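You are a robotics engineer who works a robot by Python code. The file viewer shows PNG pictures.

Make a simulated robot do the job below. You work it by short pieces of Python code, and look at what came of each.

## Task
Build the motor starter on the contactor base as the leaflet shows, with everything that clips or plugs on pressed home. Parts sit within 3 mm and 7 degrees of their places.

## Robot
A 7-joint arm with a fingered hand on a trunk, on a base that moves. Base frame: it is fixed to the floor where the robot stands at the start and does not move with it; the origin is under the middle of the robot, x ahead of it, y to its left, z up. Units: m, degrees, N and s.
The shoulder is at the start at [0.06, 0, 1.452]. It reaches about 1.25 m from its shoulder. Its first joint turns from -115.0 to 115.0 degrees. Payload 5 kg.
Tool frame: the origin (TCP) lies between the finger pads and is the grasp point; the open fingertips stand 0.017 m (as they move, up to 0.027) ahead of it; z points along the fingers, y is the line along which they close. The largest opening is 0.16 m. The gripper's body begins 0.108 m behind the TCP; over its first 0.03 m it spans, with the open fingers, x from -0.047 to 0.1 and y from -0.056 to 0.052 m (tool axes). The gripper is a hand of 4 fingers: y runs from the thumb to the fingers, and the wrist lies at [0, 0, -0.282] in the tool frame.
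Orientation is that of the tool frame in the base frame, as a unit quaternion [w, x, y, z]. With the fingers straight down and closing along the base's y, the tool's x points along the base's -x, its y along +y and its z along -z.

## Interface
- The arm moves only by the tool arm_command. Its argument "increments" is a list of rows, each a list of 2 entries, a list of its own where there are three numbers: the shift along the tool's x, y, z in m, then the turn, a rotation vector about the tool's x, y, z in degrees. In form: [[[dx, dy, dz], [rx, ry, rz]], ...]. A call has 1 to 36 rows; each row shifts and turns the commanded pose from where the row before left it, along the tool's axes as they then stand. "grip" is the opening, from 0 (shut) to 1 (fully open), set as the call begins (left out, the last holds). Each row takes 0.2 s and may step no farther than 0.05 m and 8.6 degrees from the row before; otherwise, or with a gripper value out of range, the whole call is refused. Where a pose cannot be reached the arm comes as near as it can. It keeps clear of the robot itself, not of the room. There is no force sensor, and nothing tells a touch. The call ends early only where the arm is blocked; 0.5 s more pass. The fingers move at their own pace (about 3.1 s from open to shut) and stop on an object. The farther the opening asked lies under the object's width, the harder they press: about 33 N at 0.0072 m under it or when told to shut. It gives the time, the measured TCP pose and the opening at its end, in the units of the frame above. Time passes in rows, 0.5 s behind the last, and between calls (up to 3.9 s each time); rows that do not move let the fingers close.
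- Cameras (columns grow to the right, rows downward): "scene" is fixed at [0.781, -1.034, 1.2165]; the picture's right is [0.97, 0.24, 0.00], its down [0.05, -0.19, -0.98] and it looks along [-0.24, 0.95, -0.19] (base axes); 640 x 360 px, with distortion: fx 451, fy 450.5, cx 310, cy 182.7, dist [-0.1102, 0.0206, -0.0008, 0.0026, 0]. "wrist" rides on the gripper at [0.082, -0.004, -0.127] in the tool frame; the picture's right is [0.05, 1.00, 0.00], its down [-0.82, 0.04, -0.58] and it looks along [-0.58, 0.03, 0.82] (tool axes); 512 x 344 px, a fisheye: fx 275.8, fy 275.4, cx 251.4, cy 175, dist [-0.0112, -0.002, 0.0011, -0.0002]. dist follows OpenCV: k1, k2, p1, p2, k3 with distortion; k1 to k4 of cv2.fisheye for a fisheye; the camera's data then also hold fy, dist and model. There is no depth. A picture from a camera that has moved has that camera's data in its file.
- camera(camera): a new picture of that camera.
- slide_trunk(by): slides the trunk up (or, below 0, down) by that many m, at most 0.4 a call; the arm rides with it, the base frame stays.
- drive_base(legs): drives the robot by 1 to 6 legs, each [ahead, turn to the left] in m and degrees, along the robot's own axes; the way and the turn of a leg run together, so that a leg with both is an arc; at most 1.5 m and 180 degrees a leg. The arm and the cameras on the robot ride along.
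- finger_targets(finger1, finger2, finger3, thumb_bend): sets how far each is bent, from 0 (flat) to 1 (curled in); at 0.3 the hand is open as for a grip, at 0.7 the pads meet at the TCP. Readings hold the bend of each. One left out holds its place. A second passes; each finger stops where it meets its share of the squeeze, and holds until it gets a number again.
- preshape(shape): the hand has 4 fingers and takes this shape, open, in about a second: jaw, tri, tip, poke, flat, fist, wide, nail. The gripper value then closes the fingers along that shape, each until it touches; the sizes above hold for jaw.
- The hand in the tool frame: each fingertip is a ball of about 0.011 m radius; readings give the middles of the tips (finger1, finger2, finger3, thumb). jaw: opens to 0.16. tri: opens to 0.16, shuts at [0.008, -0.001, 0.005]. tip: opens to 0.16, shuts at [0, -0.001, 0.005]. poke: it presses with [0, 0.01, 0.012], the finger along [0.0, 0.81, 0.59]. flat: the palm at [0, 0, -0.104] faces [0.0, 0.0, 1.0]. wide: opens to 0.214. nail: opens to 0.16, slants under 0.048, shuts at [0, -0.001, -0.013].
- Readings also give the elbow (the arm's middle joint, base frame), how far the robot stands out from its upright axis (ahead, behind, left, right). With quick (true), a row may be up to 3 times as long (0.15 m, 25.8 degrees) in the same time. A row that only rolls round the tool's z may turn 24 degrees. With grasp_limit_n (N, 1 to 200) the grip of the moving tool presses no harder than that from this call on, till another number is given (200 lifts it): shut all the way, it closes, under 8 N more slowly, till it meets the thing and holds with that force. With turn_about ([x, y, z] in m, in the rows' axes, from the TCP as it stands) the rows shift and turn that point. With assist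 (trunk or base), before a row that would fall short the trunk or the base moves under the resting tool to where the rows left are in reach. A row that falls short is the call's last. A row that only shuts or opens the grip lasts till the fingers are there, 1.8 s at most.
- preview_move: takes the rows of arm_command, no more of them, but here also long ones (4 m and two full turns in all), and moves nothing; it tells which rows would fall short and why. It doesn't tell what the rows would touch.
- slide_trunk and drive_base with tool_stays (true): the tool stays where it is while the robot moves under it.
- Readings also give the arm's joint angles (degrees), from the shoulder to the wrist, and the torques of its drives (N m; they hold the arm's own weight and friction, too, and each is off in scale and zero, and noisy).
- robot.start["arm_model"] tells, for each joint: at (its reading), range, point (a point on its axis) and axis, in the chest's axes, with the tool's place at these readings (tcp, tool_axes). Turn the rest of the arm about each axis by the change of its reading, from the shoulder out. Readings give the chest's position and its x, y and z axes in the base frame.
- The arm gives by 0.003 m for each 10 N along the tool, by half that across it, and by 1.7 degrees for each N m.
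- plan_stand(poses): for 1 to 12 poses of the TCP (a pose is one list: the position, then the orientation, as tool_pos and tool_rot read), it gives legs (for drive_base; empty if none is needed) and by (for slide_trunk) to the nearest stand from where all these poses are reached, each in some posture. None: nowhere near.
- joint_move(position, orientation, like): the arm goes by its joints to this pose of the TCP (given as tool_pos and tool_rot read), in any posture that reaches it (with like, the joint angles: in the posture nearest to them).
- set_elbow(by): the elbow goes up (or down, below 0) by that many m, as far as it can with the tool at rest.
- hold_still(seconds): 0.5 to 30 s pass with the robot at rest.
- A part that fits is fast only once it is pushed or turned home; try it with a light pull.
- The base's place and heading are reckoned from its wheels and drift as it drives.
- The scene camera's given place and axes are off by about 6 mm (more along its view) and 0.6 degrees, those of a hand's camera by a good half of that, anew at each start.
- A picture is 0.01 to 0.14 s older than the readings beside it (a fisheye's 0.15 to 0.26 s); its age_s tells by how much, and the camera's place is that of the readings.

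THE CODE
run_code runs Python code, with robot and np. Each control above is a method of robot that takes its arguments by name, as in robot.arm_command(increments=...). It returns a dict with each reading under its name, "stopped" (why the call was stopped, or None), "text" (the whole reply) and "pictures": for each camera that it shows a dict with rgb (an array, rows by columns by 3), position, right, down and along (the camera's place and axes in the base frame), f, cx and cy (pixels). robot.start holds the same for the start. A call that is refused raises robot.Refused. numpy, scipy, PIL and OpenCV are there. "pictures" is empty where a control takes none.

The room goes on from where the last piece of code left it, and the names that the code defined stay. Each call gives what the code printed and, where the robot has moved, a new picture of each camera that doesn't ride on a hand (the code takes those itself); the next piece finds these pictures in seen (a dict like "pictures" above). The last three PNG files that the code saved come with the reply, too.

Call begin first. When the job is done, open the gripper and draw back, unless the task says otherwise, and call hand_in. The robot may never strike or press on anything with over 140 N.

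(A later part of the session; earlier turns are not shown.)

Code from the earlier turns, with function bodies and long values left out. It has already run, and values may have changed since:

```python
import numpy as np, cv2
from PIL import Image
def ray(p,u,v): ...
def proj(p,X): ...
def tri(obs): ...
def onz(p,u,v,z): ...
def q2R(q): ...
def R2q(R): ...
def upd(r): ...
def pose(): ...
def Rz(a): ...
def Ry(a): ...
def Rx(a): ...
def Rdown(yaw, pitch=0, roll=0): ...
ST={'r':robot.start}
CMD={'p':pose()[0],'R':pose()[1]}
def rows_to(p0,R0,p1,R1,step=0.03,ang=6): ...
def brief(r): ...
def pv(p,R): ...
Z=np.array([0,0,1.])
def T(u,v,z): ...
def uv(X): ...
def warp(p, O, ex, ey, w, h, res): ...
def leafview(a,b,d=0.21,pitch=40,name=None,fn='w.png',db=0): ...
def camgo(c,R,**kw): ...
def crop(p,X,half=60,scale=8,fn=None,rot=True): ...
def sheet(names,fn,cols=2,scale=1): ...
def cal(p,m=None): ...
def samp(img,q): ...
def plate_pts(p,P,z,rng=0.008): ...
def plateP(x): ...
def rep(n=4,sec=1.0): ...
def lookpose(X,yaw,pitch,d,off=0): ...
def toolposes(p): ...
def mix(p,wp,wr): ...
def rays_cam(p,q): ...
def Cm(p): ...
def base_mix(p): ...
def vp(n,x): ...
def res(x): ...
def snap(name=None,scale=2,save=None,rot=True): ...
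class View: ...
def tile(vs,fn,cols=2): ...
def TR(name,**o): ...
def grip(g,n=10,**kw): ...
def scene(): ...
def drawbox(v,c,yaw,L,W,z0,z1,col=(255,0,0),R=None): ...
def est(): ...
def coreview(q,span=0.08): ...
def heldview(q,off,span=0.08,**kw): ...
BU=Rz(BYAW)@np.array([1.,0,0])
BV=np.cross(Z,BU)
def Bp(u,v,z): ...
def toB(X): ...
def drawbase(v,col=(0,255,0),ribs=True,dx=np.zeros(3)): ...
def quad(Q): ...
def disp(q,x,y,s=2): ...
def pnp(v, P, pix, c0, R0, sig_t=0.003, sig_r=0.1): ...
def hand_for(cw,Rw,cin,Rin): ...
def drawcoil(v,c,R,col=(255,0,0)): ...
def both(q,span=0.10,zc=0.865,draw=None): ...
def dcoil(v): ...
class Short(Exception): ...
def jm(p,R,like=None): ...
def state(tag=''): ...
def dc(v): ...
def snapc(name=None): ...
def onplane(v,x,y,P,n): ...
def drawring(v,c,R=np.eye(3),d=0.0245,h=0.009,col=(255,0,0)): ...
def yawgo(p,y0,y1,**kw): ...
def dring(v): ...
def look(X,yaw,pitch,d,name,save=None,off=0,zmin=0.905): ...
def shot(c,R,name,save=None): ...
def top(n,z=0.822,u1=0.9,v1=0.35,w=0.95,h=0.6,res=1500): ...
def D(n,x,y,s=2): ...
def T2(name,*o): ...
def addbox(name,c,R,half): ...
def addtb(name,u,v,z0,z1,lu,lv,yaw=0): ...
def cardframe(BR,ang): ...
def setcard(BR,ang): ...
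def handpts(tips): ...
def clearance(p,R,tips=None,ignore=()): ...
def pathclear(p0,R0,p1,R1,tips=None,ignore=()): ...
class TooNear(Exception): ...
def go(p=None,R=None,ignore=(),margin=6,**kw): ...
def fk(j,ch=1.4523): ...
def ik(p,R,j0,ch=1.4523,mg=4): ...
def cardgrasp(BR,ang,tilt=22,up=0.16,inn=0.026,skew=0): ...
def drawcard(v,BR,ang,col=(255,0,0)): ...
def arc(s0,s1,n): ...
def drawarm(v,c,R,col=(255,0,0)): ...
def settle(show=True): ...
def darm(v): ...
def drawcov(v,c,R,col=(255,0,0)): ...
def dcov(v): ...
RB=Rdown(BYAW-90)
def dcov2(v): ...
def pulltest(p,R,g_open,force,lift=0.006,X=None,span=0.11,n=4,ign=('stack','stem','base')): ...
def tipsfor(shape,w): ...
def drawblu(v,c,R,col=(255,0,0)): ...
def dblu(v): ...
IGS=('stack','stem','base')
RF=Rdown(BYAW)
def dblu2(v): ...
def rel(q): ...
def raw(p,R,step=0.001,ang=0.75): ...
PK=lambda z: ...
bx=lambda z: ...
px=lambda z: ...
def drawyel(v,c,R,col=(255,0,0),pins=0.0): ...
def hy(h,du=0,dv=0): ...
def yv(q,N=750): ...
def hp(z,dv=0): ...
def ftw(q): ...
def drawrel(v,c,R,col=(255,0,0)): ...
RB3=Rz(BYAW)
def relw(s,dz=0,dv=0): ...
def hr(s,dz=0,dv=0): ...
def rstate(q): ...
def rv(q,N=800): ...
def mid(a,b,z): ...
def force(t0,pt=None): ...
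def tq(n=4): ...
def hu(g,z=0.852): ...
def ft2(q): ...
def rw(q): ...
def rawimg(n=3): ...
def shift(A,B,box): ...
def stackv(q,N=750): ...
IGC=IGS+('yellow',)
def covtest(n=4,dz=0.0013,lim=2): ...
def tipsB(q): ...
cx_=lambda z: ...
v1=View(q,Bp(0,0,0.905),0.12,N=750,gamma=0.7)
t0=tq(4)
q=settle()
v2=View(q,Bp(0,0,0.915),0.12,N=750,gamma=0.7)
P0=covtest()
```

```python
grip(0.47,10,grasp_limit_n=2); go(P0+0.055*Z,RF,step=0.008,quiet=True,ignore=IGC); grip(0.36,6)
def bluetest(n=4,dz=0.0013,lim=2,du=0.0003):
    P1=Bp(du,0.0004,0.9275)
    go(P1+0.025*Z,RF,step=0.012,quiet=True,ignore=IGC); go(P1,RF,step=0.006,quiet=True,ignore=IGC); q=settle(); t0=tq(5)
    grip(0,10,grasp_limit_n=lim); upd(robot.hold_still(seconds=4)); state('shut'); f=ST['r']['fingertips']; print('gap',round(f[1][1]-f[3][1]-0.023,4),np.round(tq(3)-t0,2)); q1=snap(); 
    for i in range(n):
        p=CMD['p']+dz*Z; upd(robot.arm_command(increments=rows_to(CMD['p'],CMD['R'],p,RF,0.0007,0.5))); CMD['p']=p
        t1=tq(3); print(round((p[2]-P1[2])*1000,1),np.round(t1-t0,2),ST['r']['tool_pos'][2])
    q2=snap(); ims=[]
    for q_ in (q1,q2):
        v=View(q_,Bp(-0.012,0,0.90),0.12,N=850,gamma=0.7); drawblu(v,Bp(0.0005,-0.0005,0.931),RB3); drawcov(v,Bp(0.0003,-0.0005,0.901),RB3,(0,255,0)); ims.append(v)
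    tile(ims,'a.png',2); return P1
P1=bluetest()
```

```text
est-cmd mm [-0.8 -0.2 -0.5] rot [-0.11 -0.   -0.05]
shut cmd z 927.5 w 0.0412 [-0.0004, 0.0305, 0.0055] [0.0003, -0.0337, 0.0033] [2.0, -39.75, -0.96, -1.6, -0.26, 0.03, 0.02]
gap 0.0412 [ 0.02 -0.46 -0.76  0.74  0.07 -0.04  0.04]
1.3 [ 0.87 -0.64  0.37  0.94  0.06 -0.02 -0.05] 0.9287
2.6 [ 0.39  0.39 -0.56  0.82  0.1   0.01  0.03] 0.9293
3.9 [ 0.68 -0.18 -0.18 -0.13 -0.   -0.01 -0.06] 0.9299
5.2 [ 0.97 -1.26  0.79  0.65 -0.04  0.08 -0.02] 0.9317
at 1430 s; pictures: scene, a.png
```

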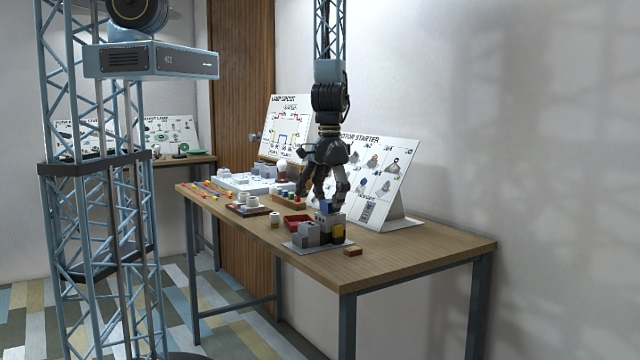

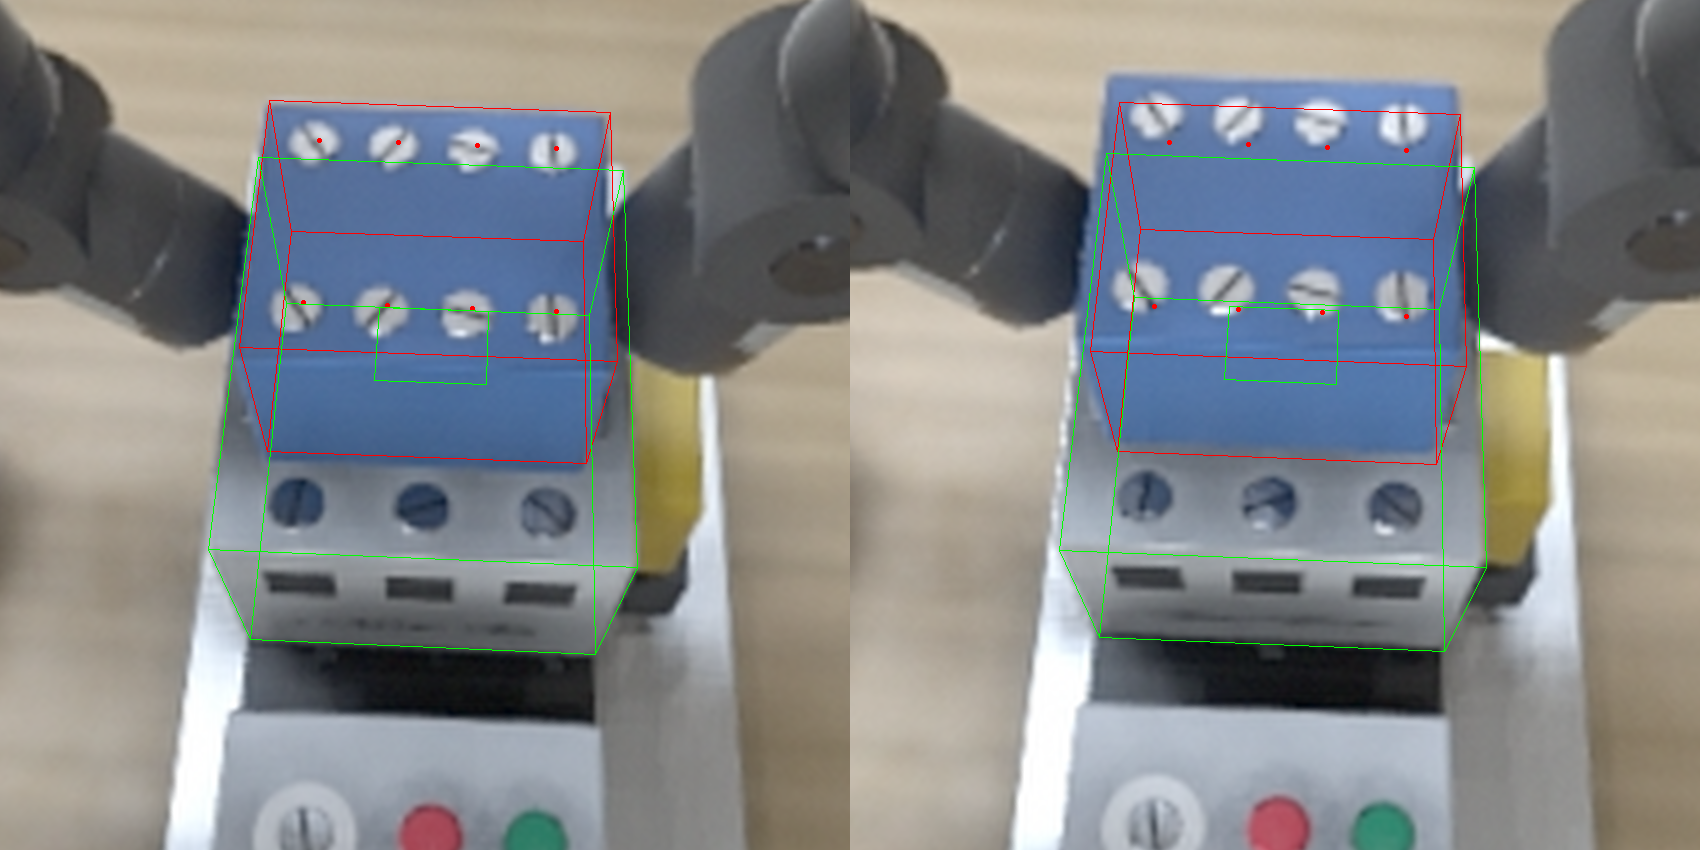

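```python
q=raw(P1+0.003*Z+0.0012*BU-0.0006*BV,RF,step=0.0007); q=raw(P1-0.0005*Z+0.0012*BU-0.0006*BV,RF,step=0.0007); state(); grip(0.36,10,grasp_limit_n=2)
go(px(0.965),RF,step=0.008,quiet=True,ignore=IGS); q=settle(); tile([stackv(q)],'b.png',1)
def bluepress(Fmax):
    pz=lambda z: Bp(0.0012,0.0003,z)
    grip(0.06,12,grasp_limit_n=200); go(pz(0.954),RF,step=0.004,quiet=True,ignore=IGS); q=settle(False); t0=tq(4); z=0.950
    while True:
        q=raw(pz(z),RF,step=0.0005); F=force(t0); print('   ',round(z*1000,1),np.round(toB(q['t'])*1000,1),ST['r']['fingertips'][1],F)
        if abs(ST['r']['fingertips'][1][1]-0.015)>0.003 or z<=0.9505-Fmax/3000+1e-6: break
        z=max(z-0.002,0.9505-Fmax/3000)
    print('held',np.round((tq(3)-t0)[1]/0.47,1))
    raw(pz(0.953),RF,step=0.0005); go(pz(0.965),RF,step=0.004,quiet=True,ignore=IGS); grip(0.36,10)
bluepress(21); P1=bluetest(du=0.001)
```

```text
cmd z 927.0 w 0.0411 [0.0003, 0.0308, 0.0059] [-0.0003, -0.0328, 0.0039] [3.06, -42.01, 0.62, 0.78, -0.36, -0.08, -0.17]
est-cmd mm [-0.7 -0.2  0.1] rot [-0.1   0.02 -0.05]
    950.0 [ -0.4  -0.  950.8] [0.0006, 0.0148, 0.0061] [0.3 0.5 0.9]
    948.0 [ -0.6  -0.6 950.4] [-0.0002, 0.0148, 0.0062] [ 0.5 -0.3 -9.4]
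    946.0 [ -0.7  -0.4 950.3] [-0.0002, 0.0148, 0.0062] [ -1.5  -1.6 -12.1]
    944.0 [  0.2  -0.7 950.6] [-0.0004, 0.0155, 0.0061] [  0.2  -1.9 -19.4]
    943.5 [  0.2  -0.3 950.4] [-0.0004, 0.0155, 0.0061] [  2.4  -2.5 -22.1]
held 19.2
est-cmd mm [-0.2 -0.2  0.3] rot [-0.11  0.02 -0.08]
shut cmd z 927.5 w 0.0406 [-0.0004, 0.0309, 0.0055] [-0.0004, -0.0336, 0.0041] [2.91, -40.4, -0.52, -1.68, -0.3, 0.07, -0.14]
gap 0.0415 [-0.44  0.   -0.79  0.06 -0.12  0.13  0.16]
1.3 [ 0.4  -0.93 -0.38  0.25 -0.08  0.2   0.11] 0.9277
2.6 [-0.25 -0.64 -0.11  0.24 -0.12  0.19  0.22] 0.9297
3.9 [-0.64 -0.2  -0.26 -0.07  0.04  0.14  0.14] 0.9308
5.2 [ 0.09 -0.4  -0.77  0.16 -0.02  0.2   0.12] 0.9304
at 1486 s; pictures: scene, b.png, a.png
```

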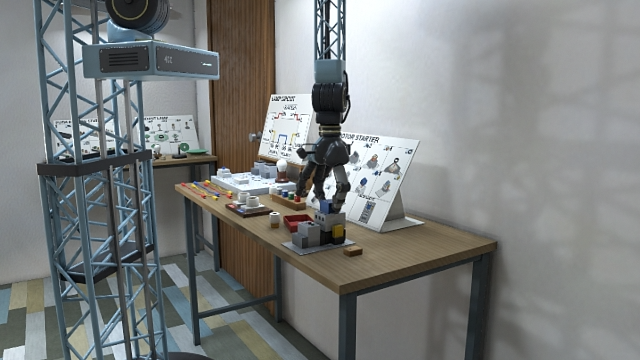

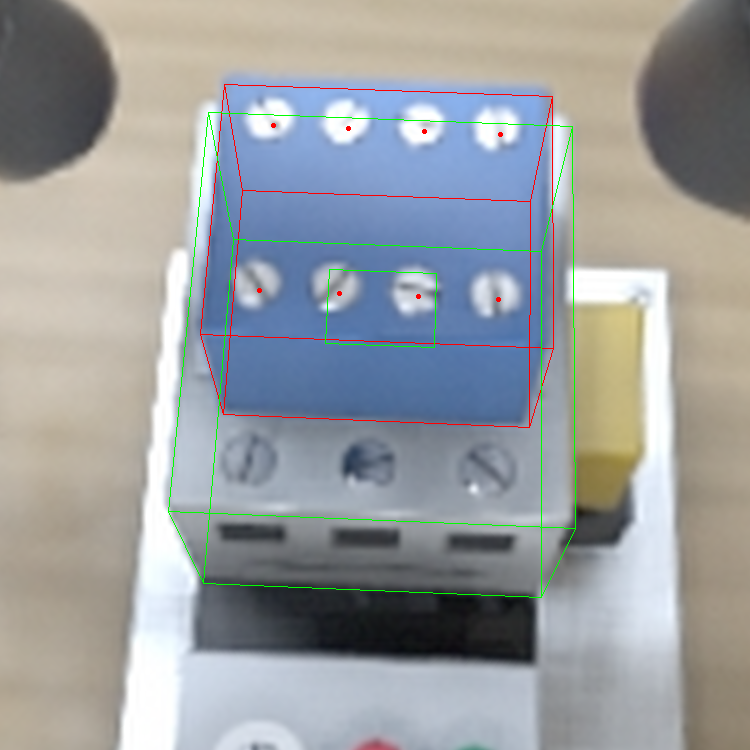

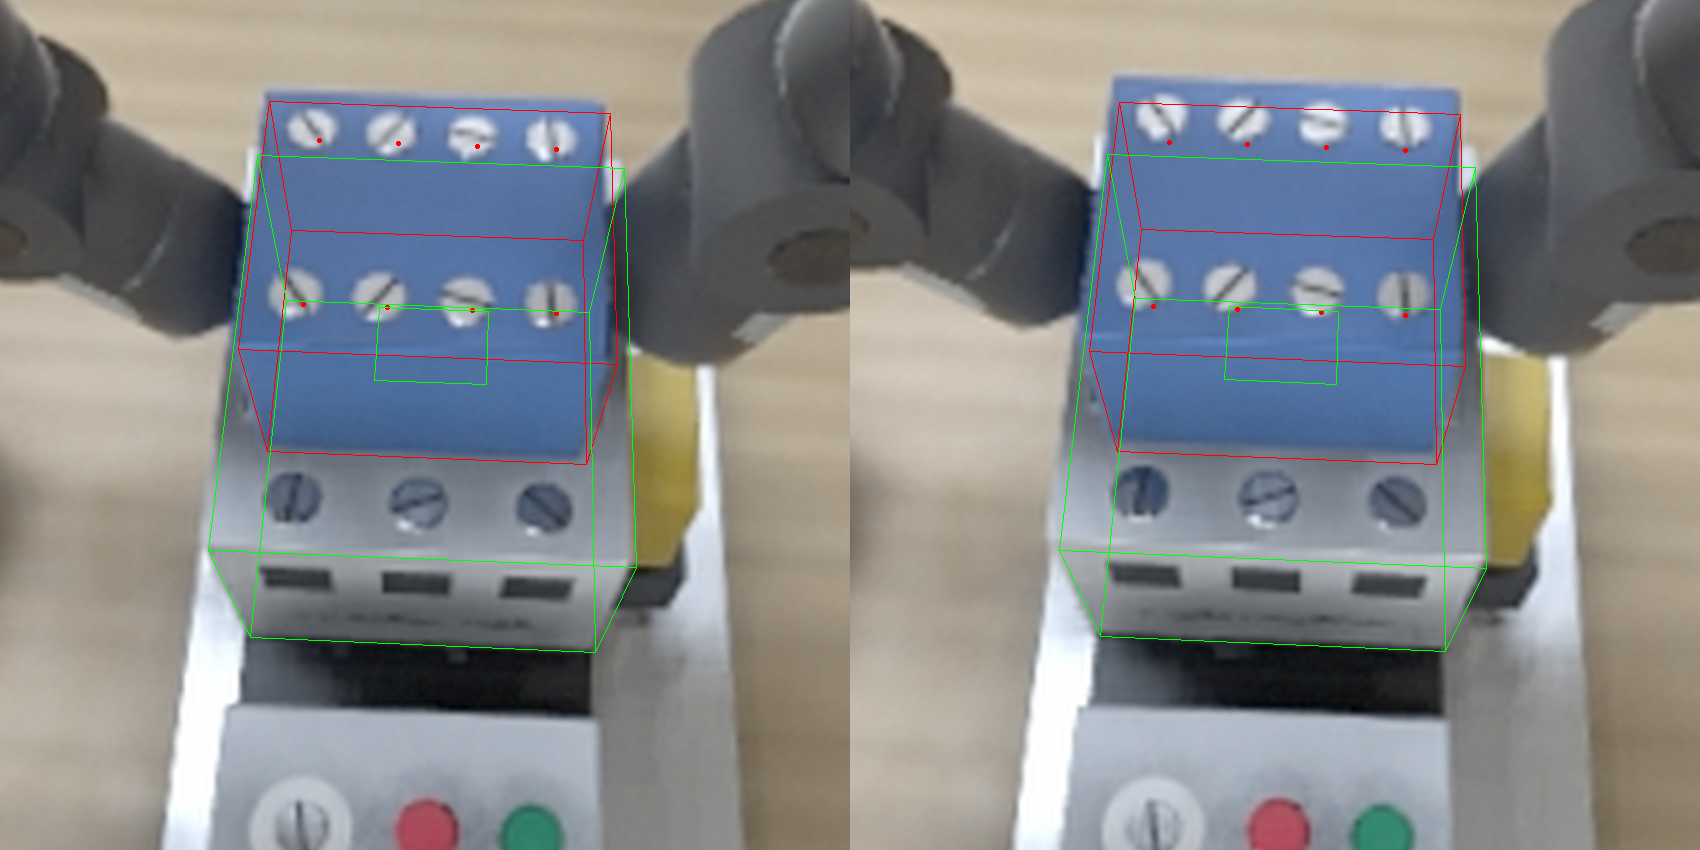

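```python
def scimg(n=3): return np.mean([robot.camera(camera='scene')['pictures']['scene']['rgb'].astype(np.float32) for _ in range(n)],0)
SA=scimg()
q=raw(P1-0.0007*Z,RF,step=0.0007); state(); SB_=scimg(); grip(0.36,10,grasp_limit_n=2)
Image.fromarray(np.hstack([SA[195:250,305:355],SB_[195:250,305:355]]).astype(np.uint8)).resize((1600,880),Image.BICUBIC).save('b.png')
go(px(0.975),RF,step=0.008,quiet=True,ignore=IGS); q=settle(); v1=stackv(q)
go(Bp(0,0,1.0),RF,quiet=True); go(Bp(0.001,0,1.0),RB,quiet=True,ang=8); grip(0.255,8,grasp_limit_n=200)
go(cx_(0.955),RB,step=0.012,quiet=True,ignore=IGS); q=settle(); print(tipsB(q))
v2=View(q,Bp(0,0,0.915),0.12,N=750,gamma=0.7); drawblu(v2,Bp(0.0005,-0.0005,0.931),RB3); drawcov(v2,Bp(0.0003,-0.0005,0.901),RB3,(0,255,0)); tile([v1,v2],'a.png',2)
```

```text
cmd z 926.8 w 0.0404 [-0.0004, 0.0309, 0.0055] [-0.0004, -0.0336, 0.0041] [1.97, -39.22, -0.67, -0.76, -0.07, -0.21, -0.02]
est-cmd mm [-1.4 -0.6 -0.1] rot [-0.1  -0.   -0.11]
est-cmd mm [-0.8 -0.2 -0.7] rot [ 0.02  0.2  -0.08]
[[32.7, -0.3, 948.3], [-30.8, 0.3, 949.8]]
at 1501 s; pictures: scene, b.png, a.png
```

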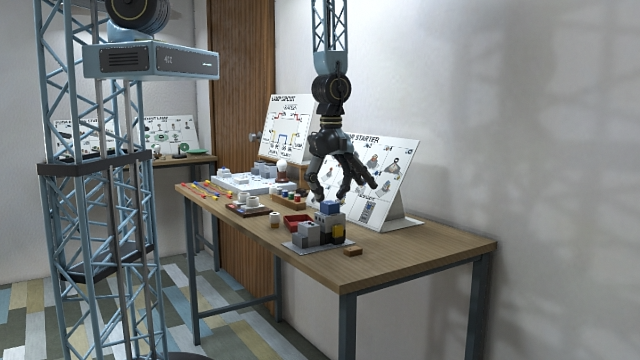

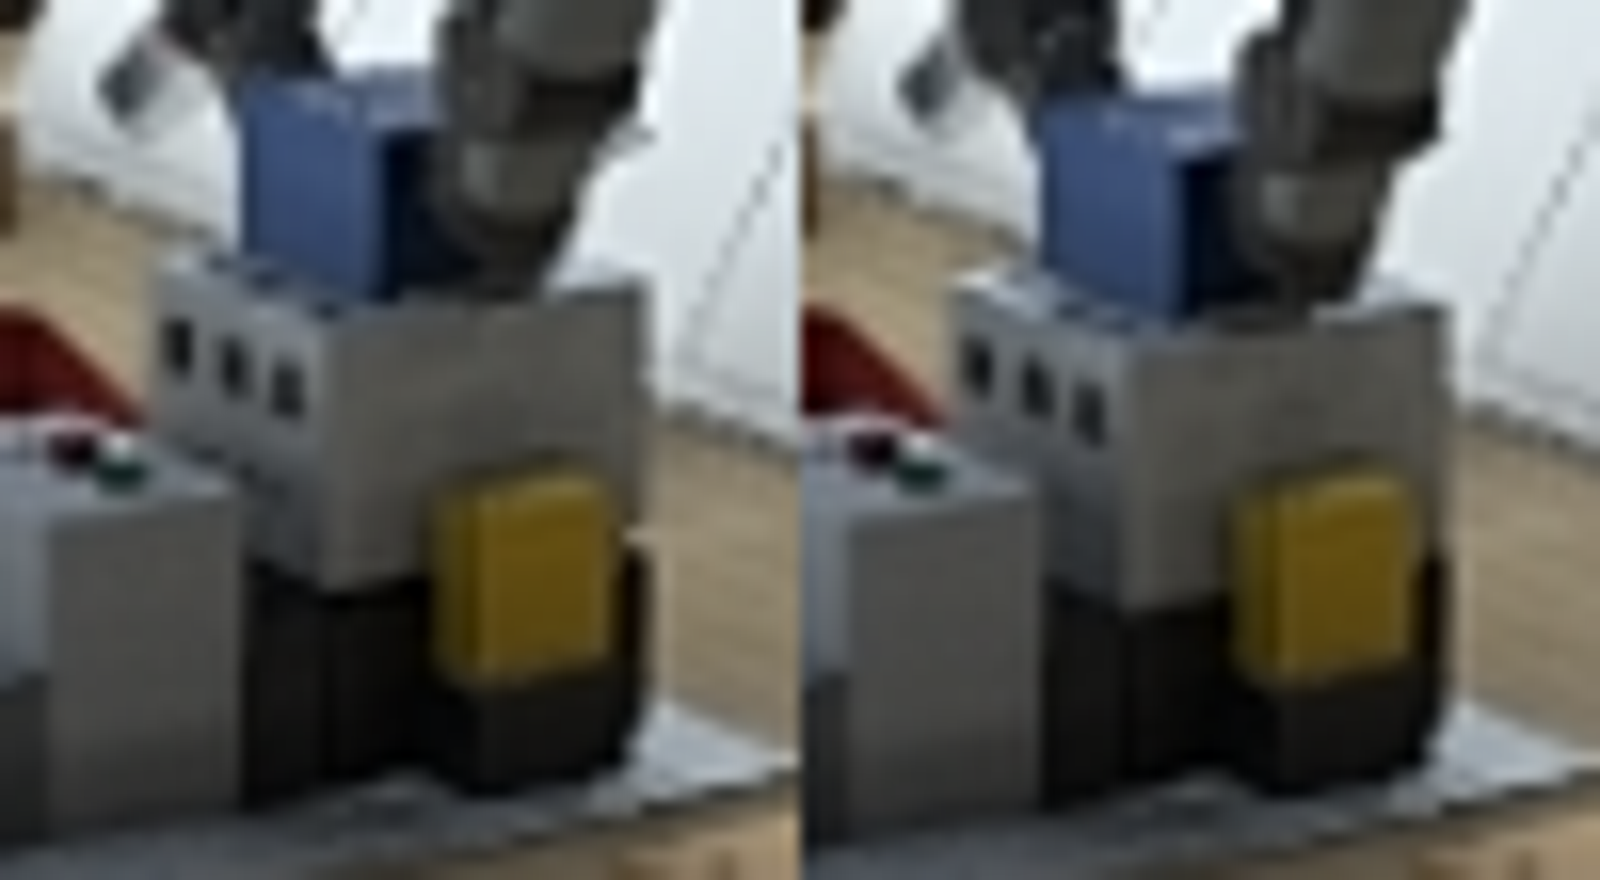

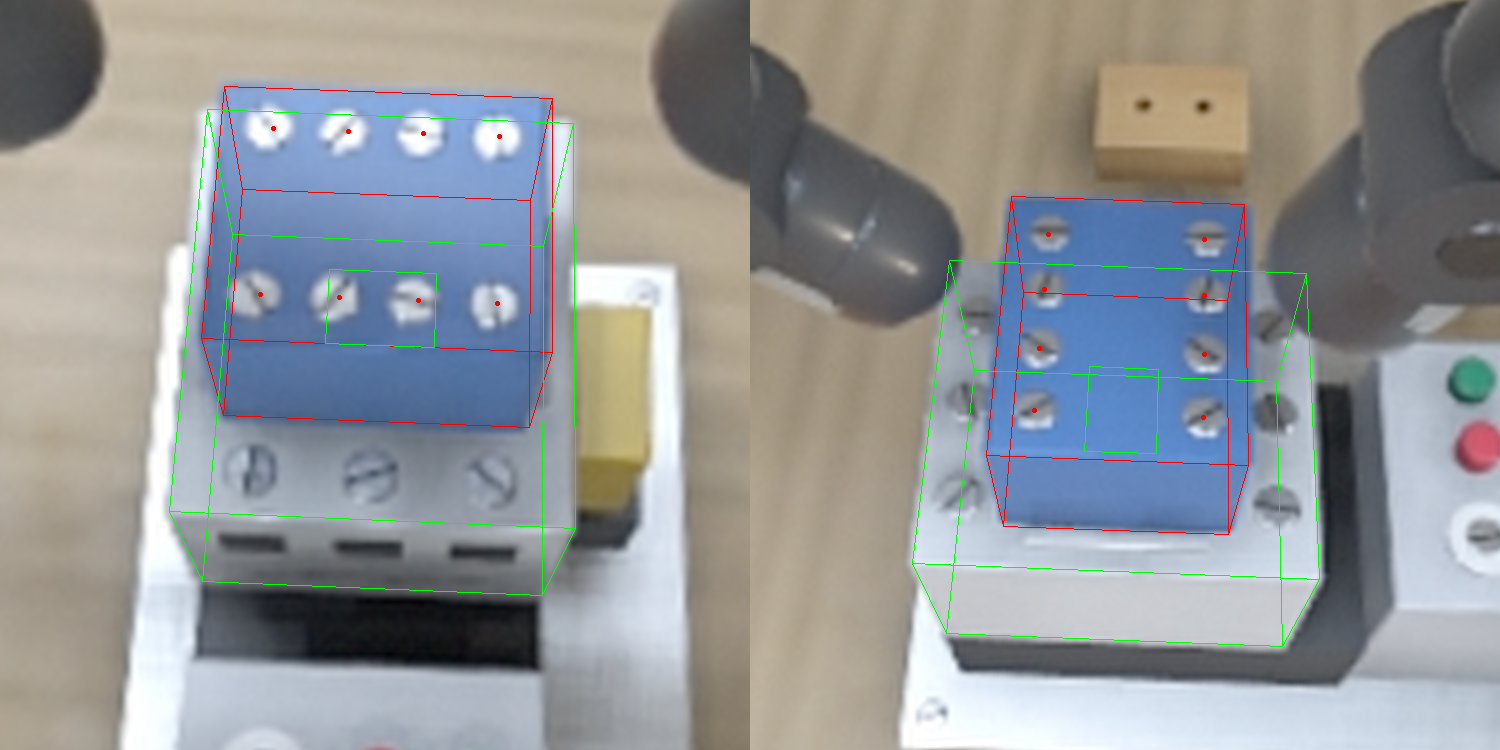

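```python
cx_=lambda z: Bp(0.0014,-0.0005,z)
def covpress(zs):
    go(cx_(0.94),RB,step=0.005,quiet=True,ignore=IGS); go(cx_(0.9235),RB,step=0.004,quiet=True,ignore=IGS)
    grip(0.232,8,grasp_limit_n=200); upd(robot.hold_still(seconds=1.5)); q=settle(); t0=tq(4); print(tipsB(q))
    for z in zs:
        q=raw(cx_(z),RB); F=force(t0); print('   ',z,np.round(toB(q['t'])*1000,1),tipsB(q),F)
        if q['t'][2]<0.915: break
    v1=View(q,Bp(0,0,0.905),0.12,N=750,gamma=0.7); print('held',np.round((tq(3)-t0)[1]/0.47,1))
    q=raw(cx_(0.9185),RB); grip(0.27,8); q=raw(cx_(0.923),RB); print(tipsB(q))
    go(cx_(0.96),RB,step=0.005,quiet=True,ignore=IGS); q=settle()
    v2=View(q,Bp(0,0,0.915),0.12,N=750,gamma=0.7); drawblu(v2,Bp(0.0005,-0.0005,0.931),RB3); drawcov(v2,Bp(0.0003,-0.0005,0.901),RB3,(0,255,0)); tile([v1,v2],'b.png',2)
    go(Bp(0,0,1.0),RB,quiet=True,ignore=IGS); go(Bp(0,0,1.0),RF,quiet=True,ang=8); grip(0.47,10)
covpress((0.917,0.913,0.910,0.907))
SA=scimg(); P0=covtest(); SB_=scimg()
Image.fromarray(np.hstack([SA[195:250,305:355],SB_[195:250,305:355]]).astype(np.uint8)).resize((1200,660),Image.BICUBIC).save('c.png')
```

```text
est-cmd mm [-0.3 -0.3 -1.2] rot [ 0.01  0.11 -0.12]
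[[31.2, -0.8, 915.3], [-30.7, -0.4, 917.6]]
    0.917 [  0.5  -1.  919.5] [[29.6, -0.8, 913.7], [-32.2, -0.8, 916.4]] [-0.9  0.5 -9.1]
    0.913 [  1.4  -2.5 918.8] [[29.4, -2.5, 913.4], [-30.3, -2.1, 914.2]] [ -1.8   0.7 -18.4]
    0.91 [  1.4  -1.9 918.5] [[29.4, -1.9, 913.3], [-29.3, -1.8, 914.1]] [ -0.7  -1.2 -31.4]
    0.907 [  2.4  -2.4 918.5] [[31.9, -2.7, 913.1], [-28.9, -2.8, 914.1]] [ -0.1  -0.  -37.7]
held 40.2
[[33.1, -0.6, 915.3], [-34.3, -0.7, 918.9]]
est-cmd mm [-0.6 -0.1 -0.9] rot [-0.05  0.09 -0.1 ]
est-cmd mm [-0.5 -0.3 -0.2] rot [-0.16  0.05 -0.05]
shut cmd z 898.5 w 0.055 [-0.0002, 0.038, 0.0059] [0.0002, -0.041, 0.0034] [2.3, -39.76, -0.43, -1.7, -0.32, 0.06, -0.26]
gap 0.056 [ 0.96 -0.47 -0.02 -0.48  0.21 -0.04  0.05]
1.3 [ 0.16 -1.23  0.82 -0.67 -0.01 -0.17  0.04] 0.898
2.6 [-0.35 -2.31  0.33 -0.18  0.02  0.11  0.03] 0.899
3.9 [ 1.23 -1.41 -0.21  0.33 -0.01  0.35  0.1 ] 0.9007
5.2 [ 0.26 -1.41  0.75  0.13  0.05  0.13 -0.07] 0.9008
at 1557 s; pictures: scene, b.png, a.png, c.png
```

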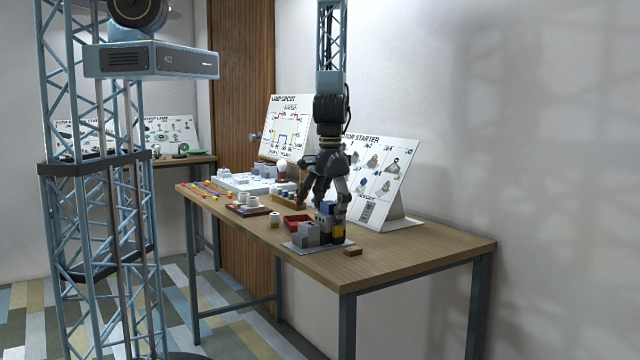

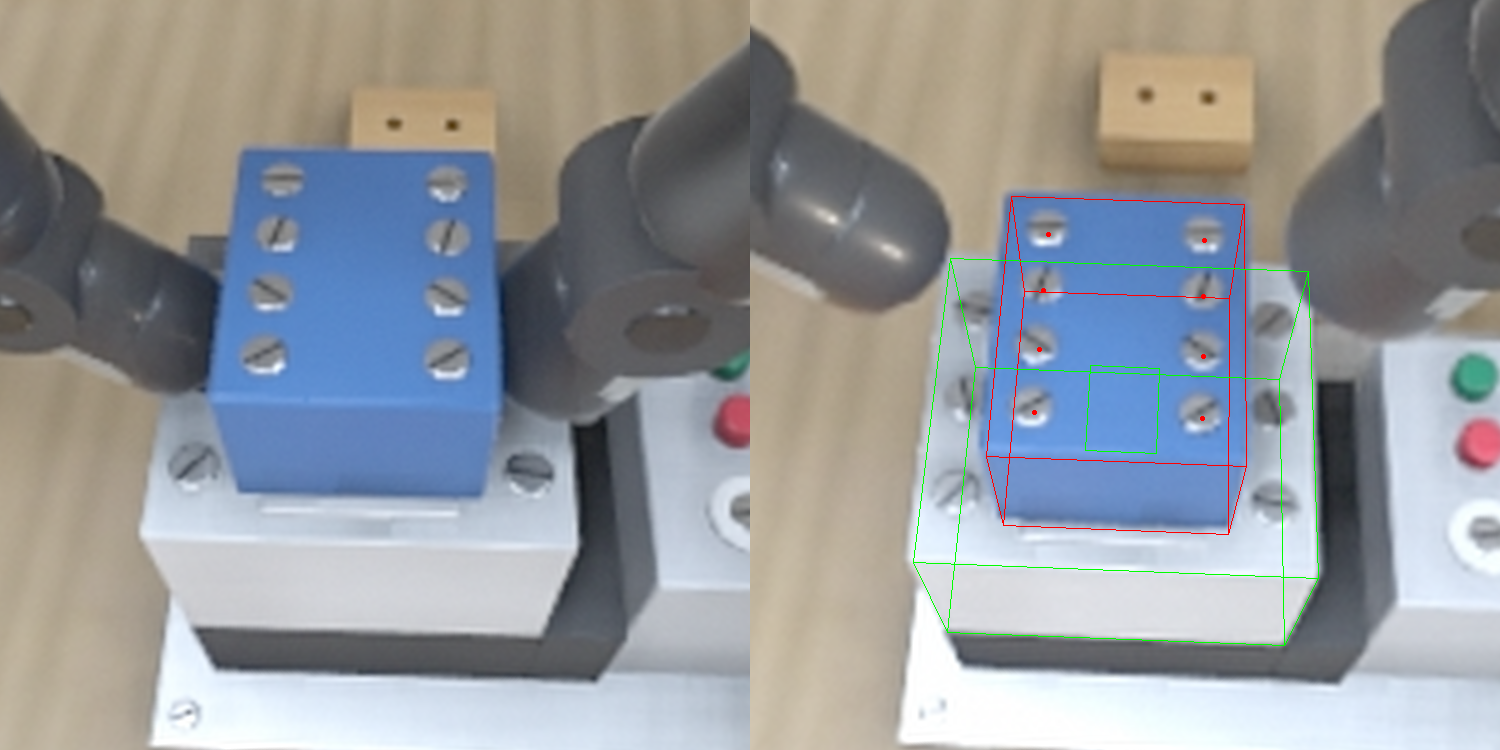

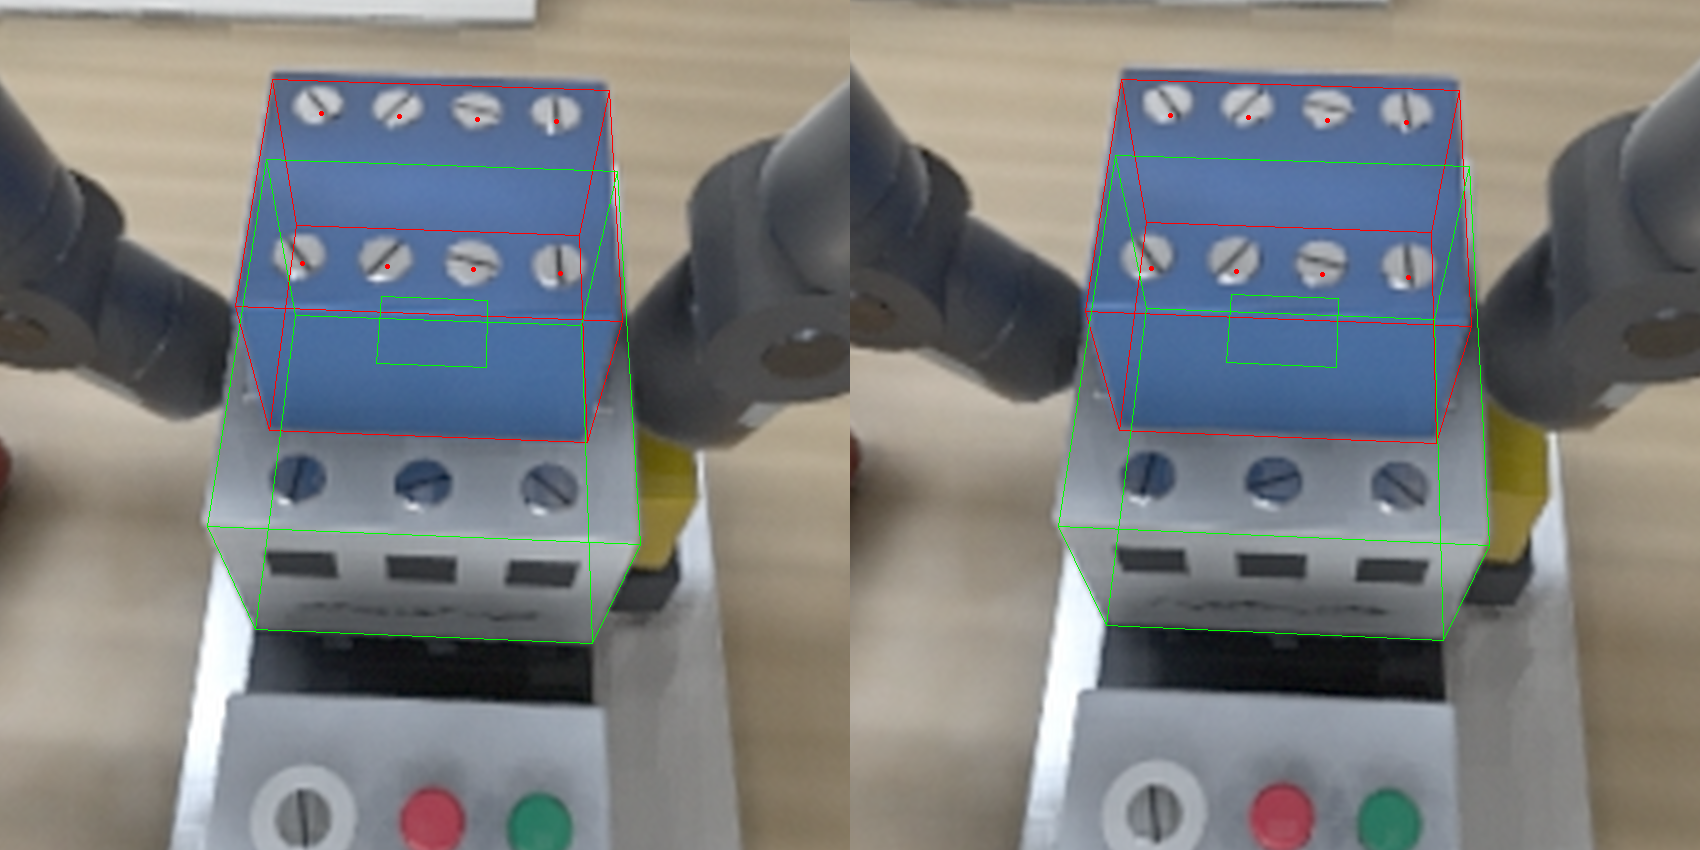

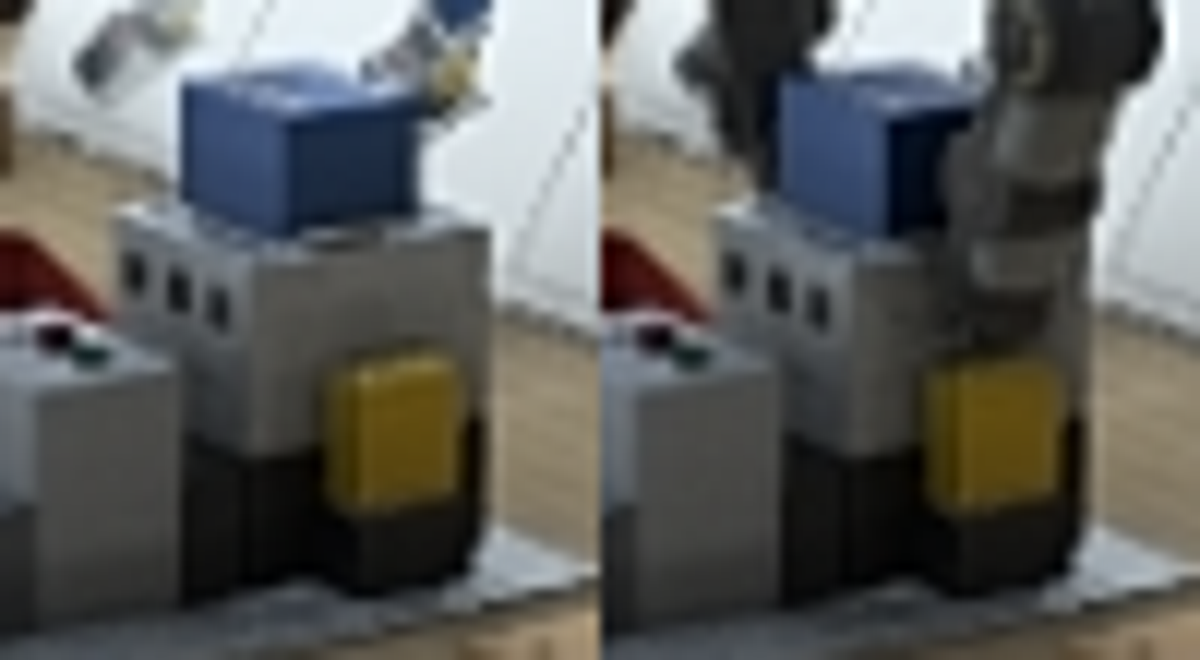

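```python
grip(0.47,10,grasp_limit_n=2); go(P0+0.07*Z,RF,step=0.008,quiet=True,ignore=IGC)
bluepress(23); go(Bp(0.001,0.0002,0.965),RF,quiet=True,ignore=IGS); grip(0.47,8)
SA=scimg(); P0=covtest(); SB_=scimg()
Image.fromarray(np.hstack([SA[195:250,305:355],SB_[195:250,305:355]]).astype(np.uint8)).resize((1200,660),Image.BICUBIC).save('c.png')
```

```text
950.0 [  0.   -0.1 950. ] [0.0001, 0.0141, 0.0063] [-0.7 -0.3  1.4]
    948.0 [  0.2  -0.9 950.4] [0.0001, 0.0141, 0.0063] [ -0.4  -1.2 -11.8]
    946.0 [ -0.4  -0.  949.6] [0.0001, 0.0141, 0.0063] [ -1.8  -1.2 -13.1]
    944.0 [ -0.4   0.  949.9] [0.0001, 0.0141, 0.0063] [  0.2  -0.6 -19.3]
    942.8 [ -0.1   0.4 949.9] [0.0001, 0.0141, 0.0063] [  0.7  -2.4 -25.6]
held 22.7
est-cmd mm [-0.9 -0.9  0.4] rot [-0.11  0.05 -0.11]
shut cmd z 898.5 w 0.0548 [0.0004, 0.038, 0.0061] [-0.0002, -0.0401, 0.0042] [3.51, -42.33, -3.14, -0.73, -0.34, 0.1, -0.13]
gap 0.0551 [ 0.19 -0.53 -0.2   0.28  0.09  0.03  0.03]
1.3 [-0.15 -0.34  0.53 -0.07  0.04 -0.06 -0.03] 0.8979
2.6 [-0.57 -0.05  0.44  0.45  0.11 -0.09 -0.02] 0.9
3.9 [-0.5  -0.86  0.4   0.09  0.1  -0.07 -0.04] 0.901
5.2 [-0.63 -0.35 -0.08 -0.59  0.02 -0.08 -0.11] 0.9015
at 1616 s; pictures: scene, a.png, c.png
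```

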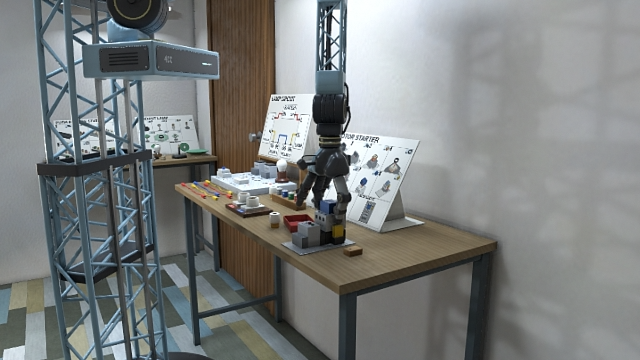

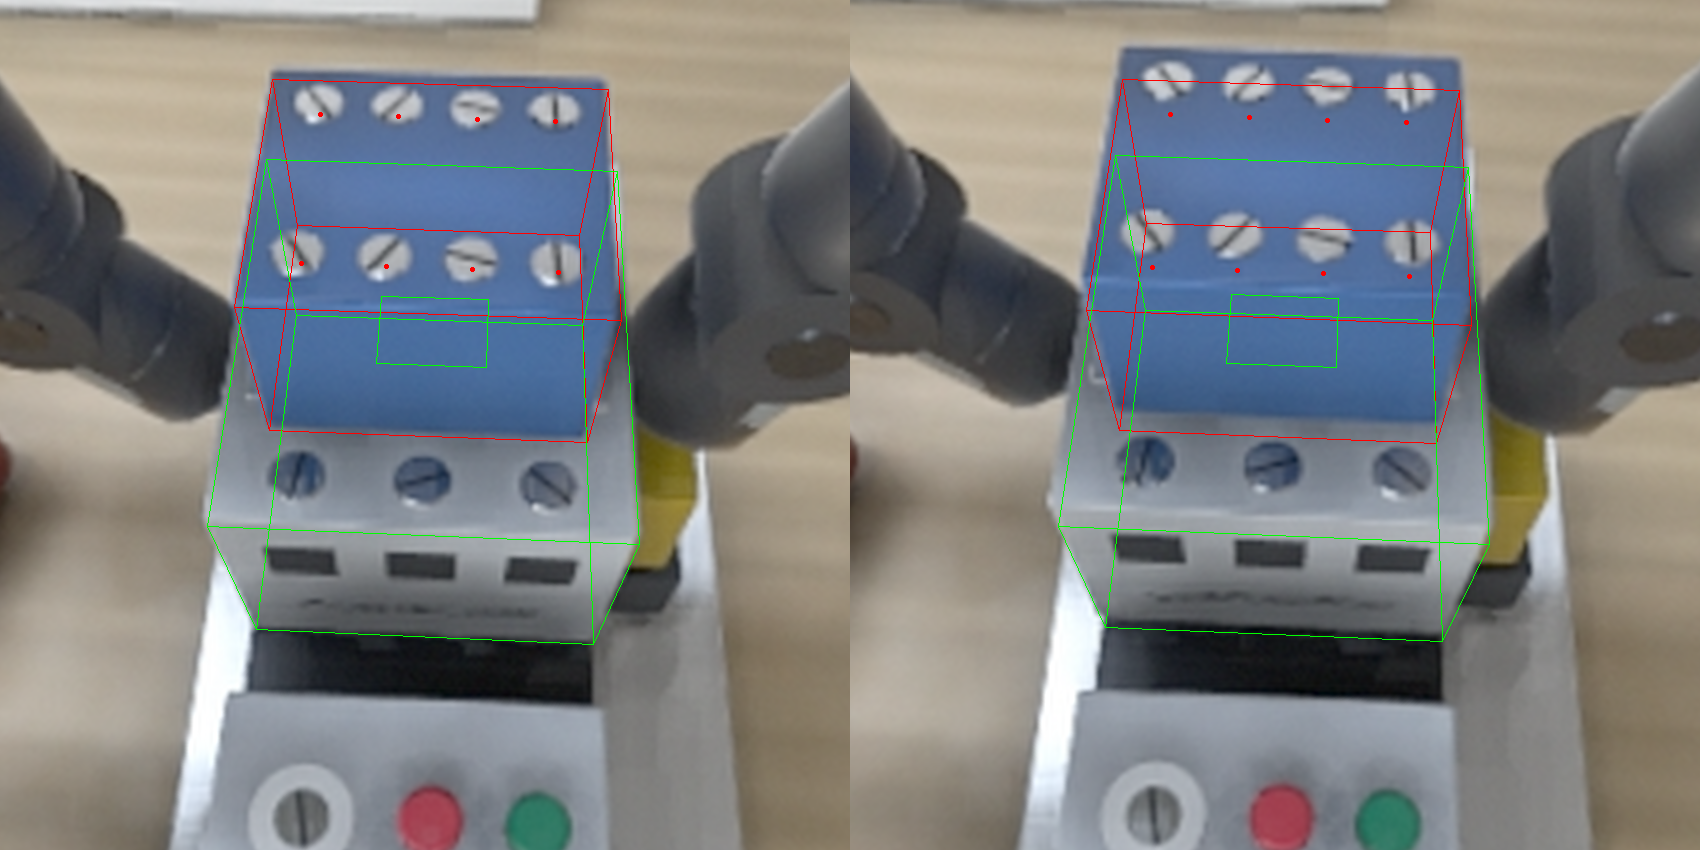

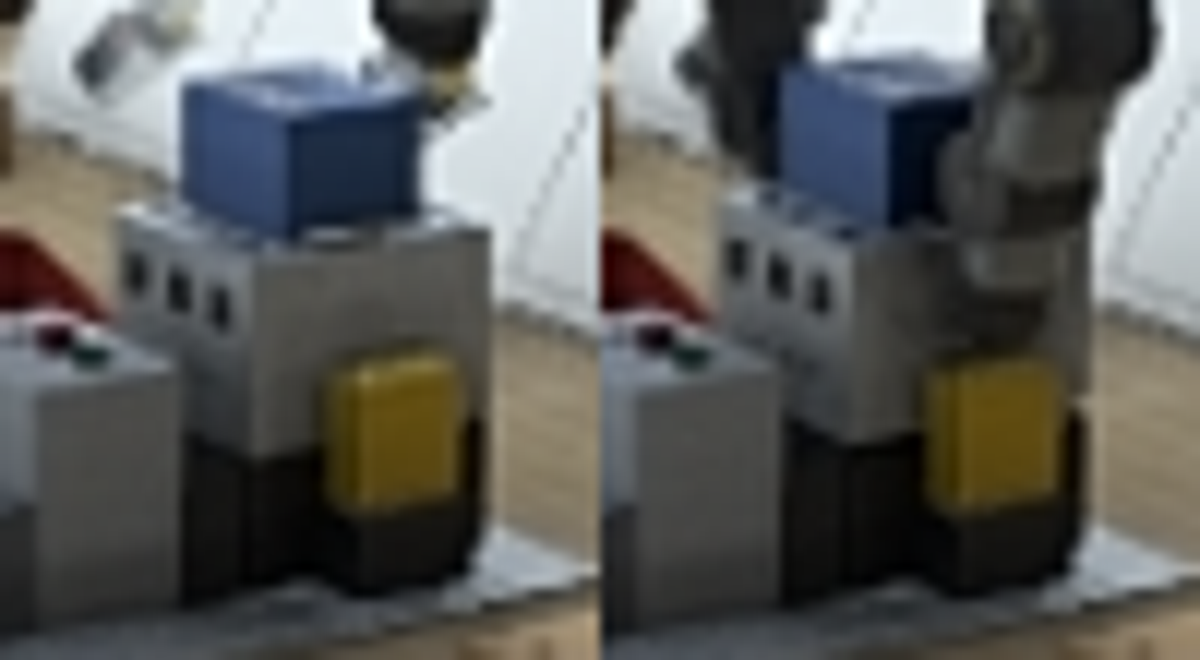

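```python
q=raw(P0-0.0008*Z,RF,step=0.0007); state(); grip(0.47,10,grasp_limit_n=2)
go(P0+0.08*Z,RF,step=0.01,quiet=True,ignore=IGC); 
go(Bp(0,0,1.0),RF,quiet=True); go(Bp(0.001,0,1.0),RB,quiet=True,ang=8); grip(0.255,8,grasp_limit_n=200)
go(cx_(0.955),RB,step=0.012,quiet=True,ignore=IGS); q=settle(); print(tipsB(q))
v2=View(q,Bp(0,0,0.915),0.12,N=750,gamma=0.7); drawblu(v2,Bp(0.0005,-0.0005,0.931),RB3); drawcov(v2,Bp(0.0003,-0.0005,0.901),RB3,(0,255,0)); tile([v2],'a.png',1)
```

```text
cmd z 897.7 w 0.0557 [0.0004, 0.038, 0.0061] [0.0006, -0.0407, 0.004] [2.12, -39.28, -1.34, -0.69, -0.36, -0.26, 0.05]
est-cmd mm [-0.9 -0.  -0.3] rot [ 0.04  0.08 -0.1 ]
[[31.5, -1.0, 949.0], [-32.3, 0.3, 950.6]]
at 1632 s; pictures: scene, a.png
```

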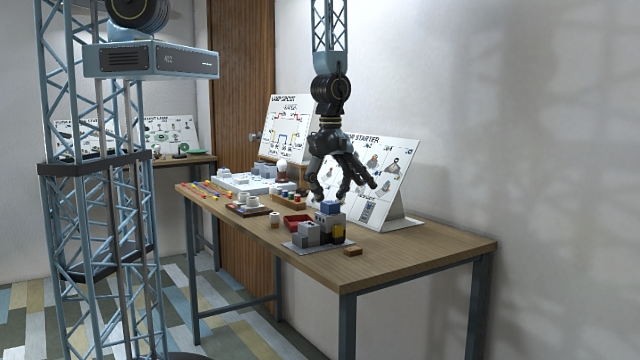

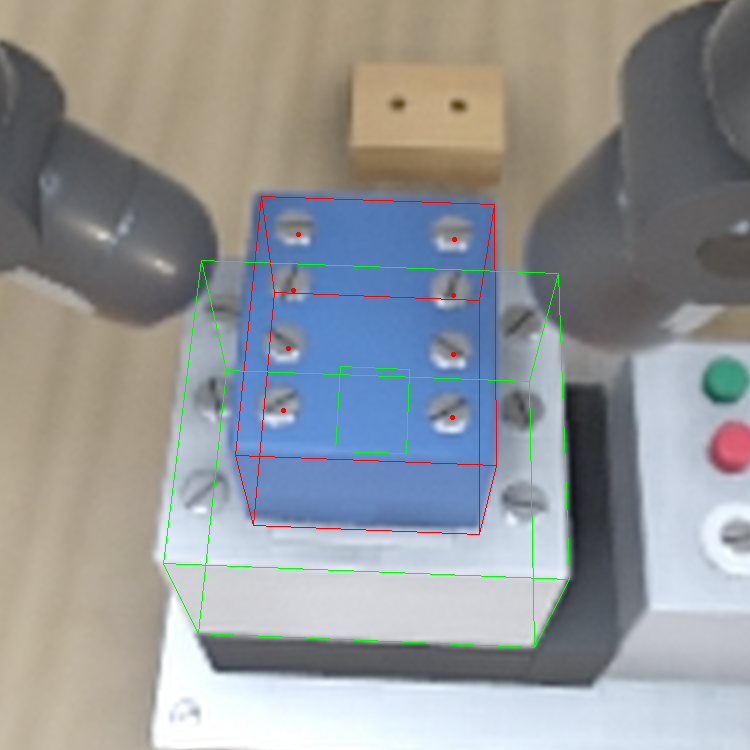

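```python
covpress((0.917,0.913,0.9105,0.9085))
grip(0.36,6)
SA=scimg(); P1=bluetest(du=0.001); SB_=scimg()
Image.fromarray(np.hstack([SA[195:250,305:355],SB_[195:250,305:355]]).astype(np.uint8)).resize((1200,660),Image.BICUBIC).save('c.png')
```

```text
est-cmd mm [-0.3 -0.6 -0.5] rot [ 0.04  0.07 -0.09]
[[29.6, -1.5, 915.6], [-30.4, -1.4, 918.8]]
    0.917 [  0.9  -1.  919.2] [[29.4, -1.0, 913.2], [-31.2, -0.9, 914.0]] [ -1.8  -2.9 -13.1]
    0.913 [  2.5  -0.7 918.5] [[30.2, -0.2, 912.9], [-28.9, -1.2, 913.7]] [ -1.8  -3.2 -23. ]
    0.9105 [  2.   -0.6 918.8] [[31.4, -0.3, 913.6], [-29.2, -0.5, 913.3]] [ -1.3  -4.6 -28.1]
    0.9085 [  1.5  -0.3 918.8] [[29.3, -0.2, 913.9], [-29.6, -0.1, 913.2]] [ -0.3  -4.  -32. ]
held 32.7
[[33.6, -1.1, 917.3], [-32.2, -1.4, 919.0]]
est-cmd mm [ 0.  -0.1 -0.6] rot [ 0.02  0.04 -0.06]
est-cmd mm [-0.2 -0.5 -0.8] rot [-0.13  0.04 -0.15]
shut cmd z 927.5 w 0.0407 [0.0, 0.0312, 0.0057] [0.0001, -0.0329, 0.0032] [2.08, -41.08, 0.92, 0.09, -0.08, -0.36, -0.14]
gap 0.0411 [-0.61 -0.04  1.    0.49 -0.05 -0.25 -0.17]
1.3 [-1.31 -0.33  1.06  0.09  0.13 -0.16 -0.03] 0.9257
2.6 [ 0.23 -0.29  1.03  0.73  0.2   0.11  0.05] 0.9281
3.9 [-0.62 -0.52  0.38  0.19  0.04  0.01  0.  ] 0.9293
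5.2 [-0.21 -0.97  0.75  0.3   0.07 -0.03  0.02] 0.9295
at 1688 s; pictures: scene, b.png, a.png, c.png
```

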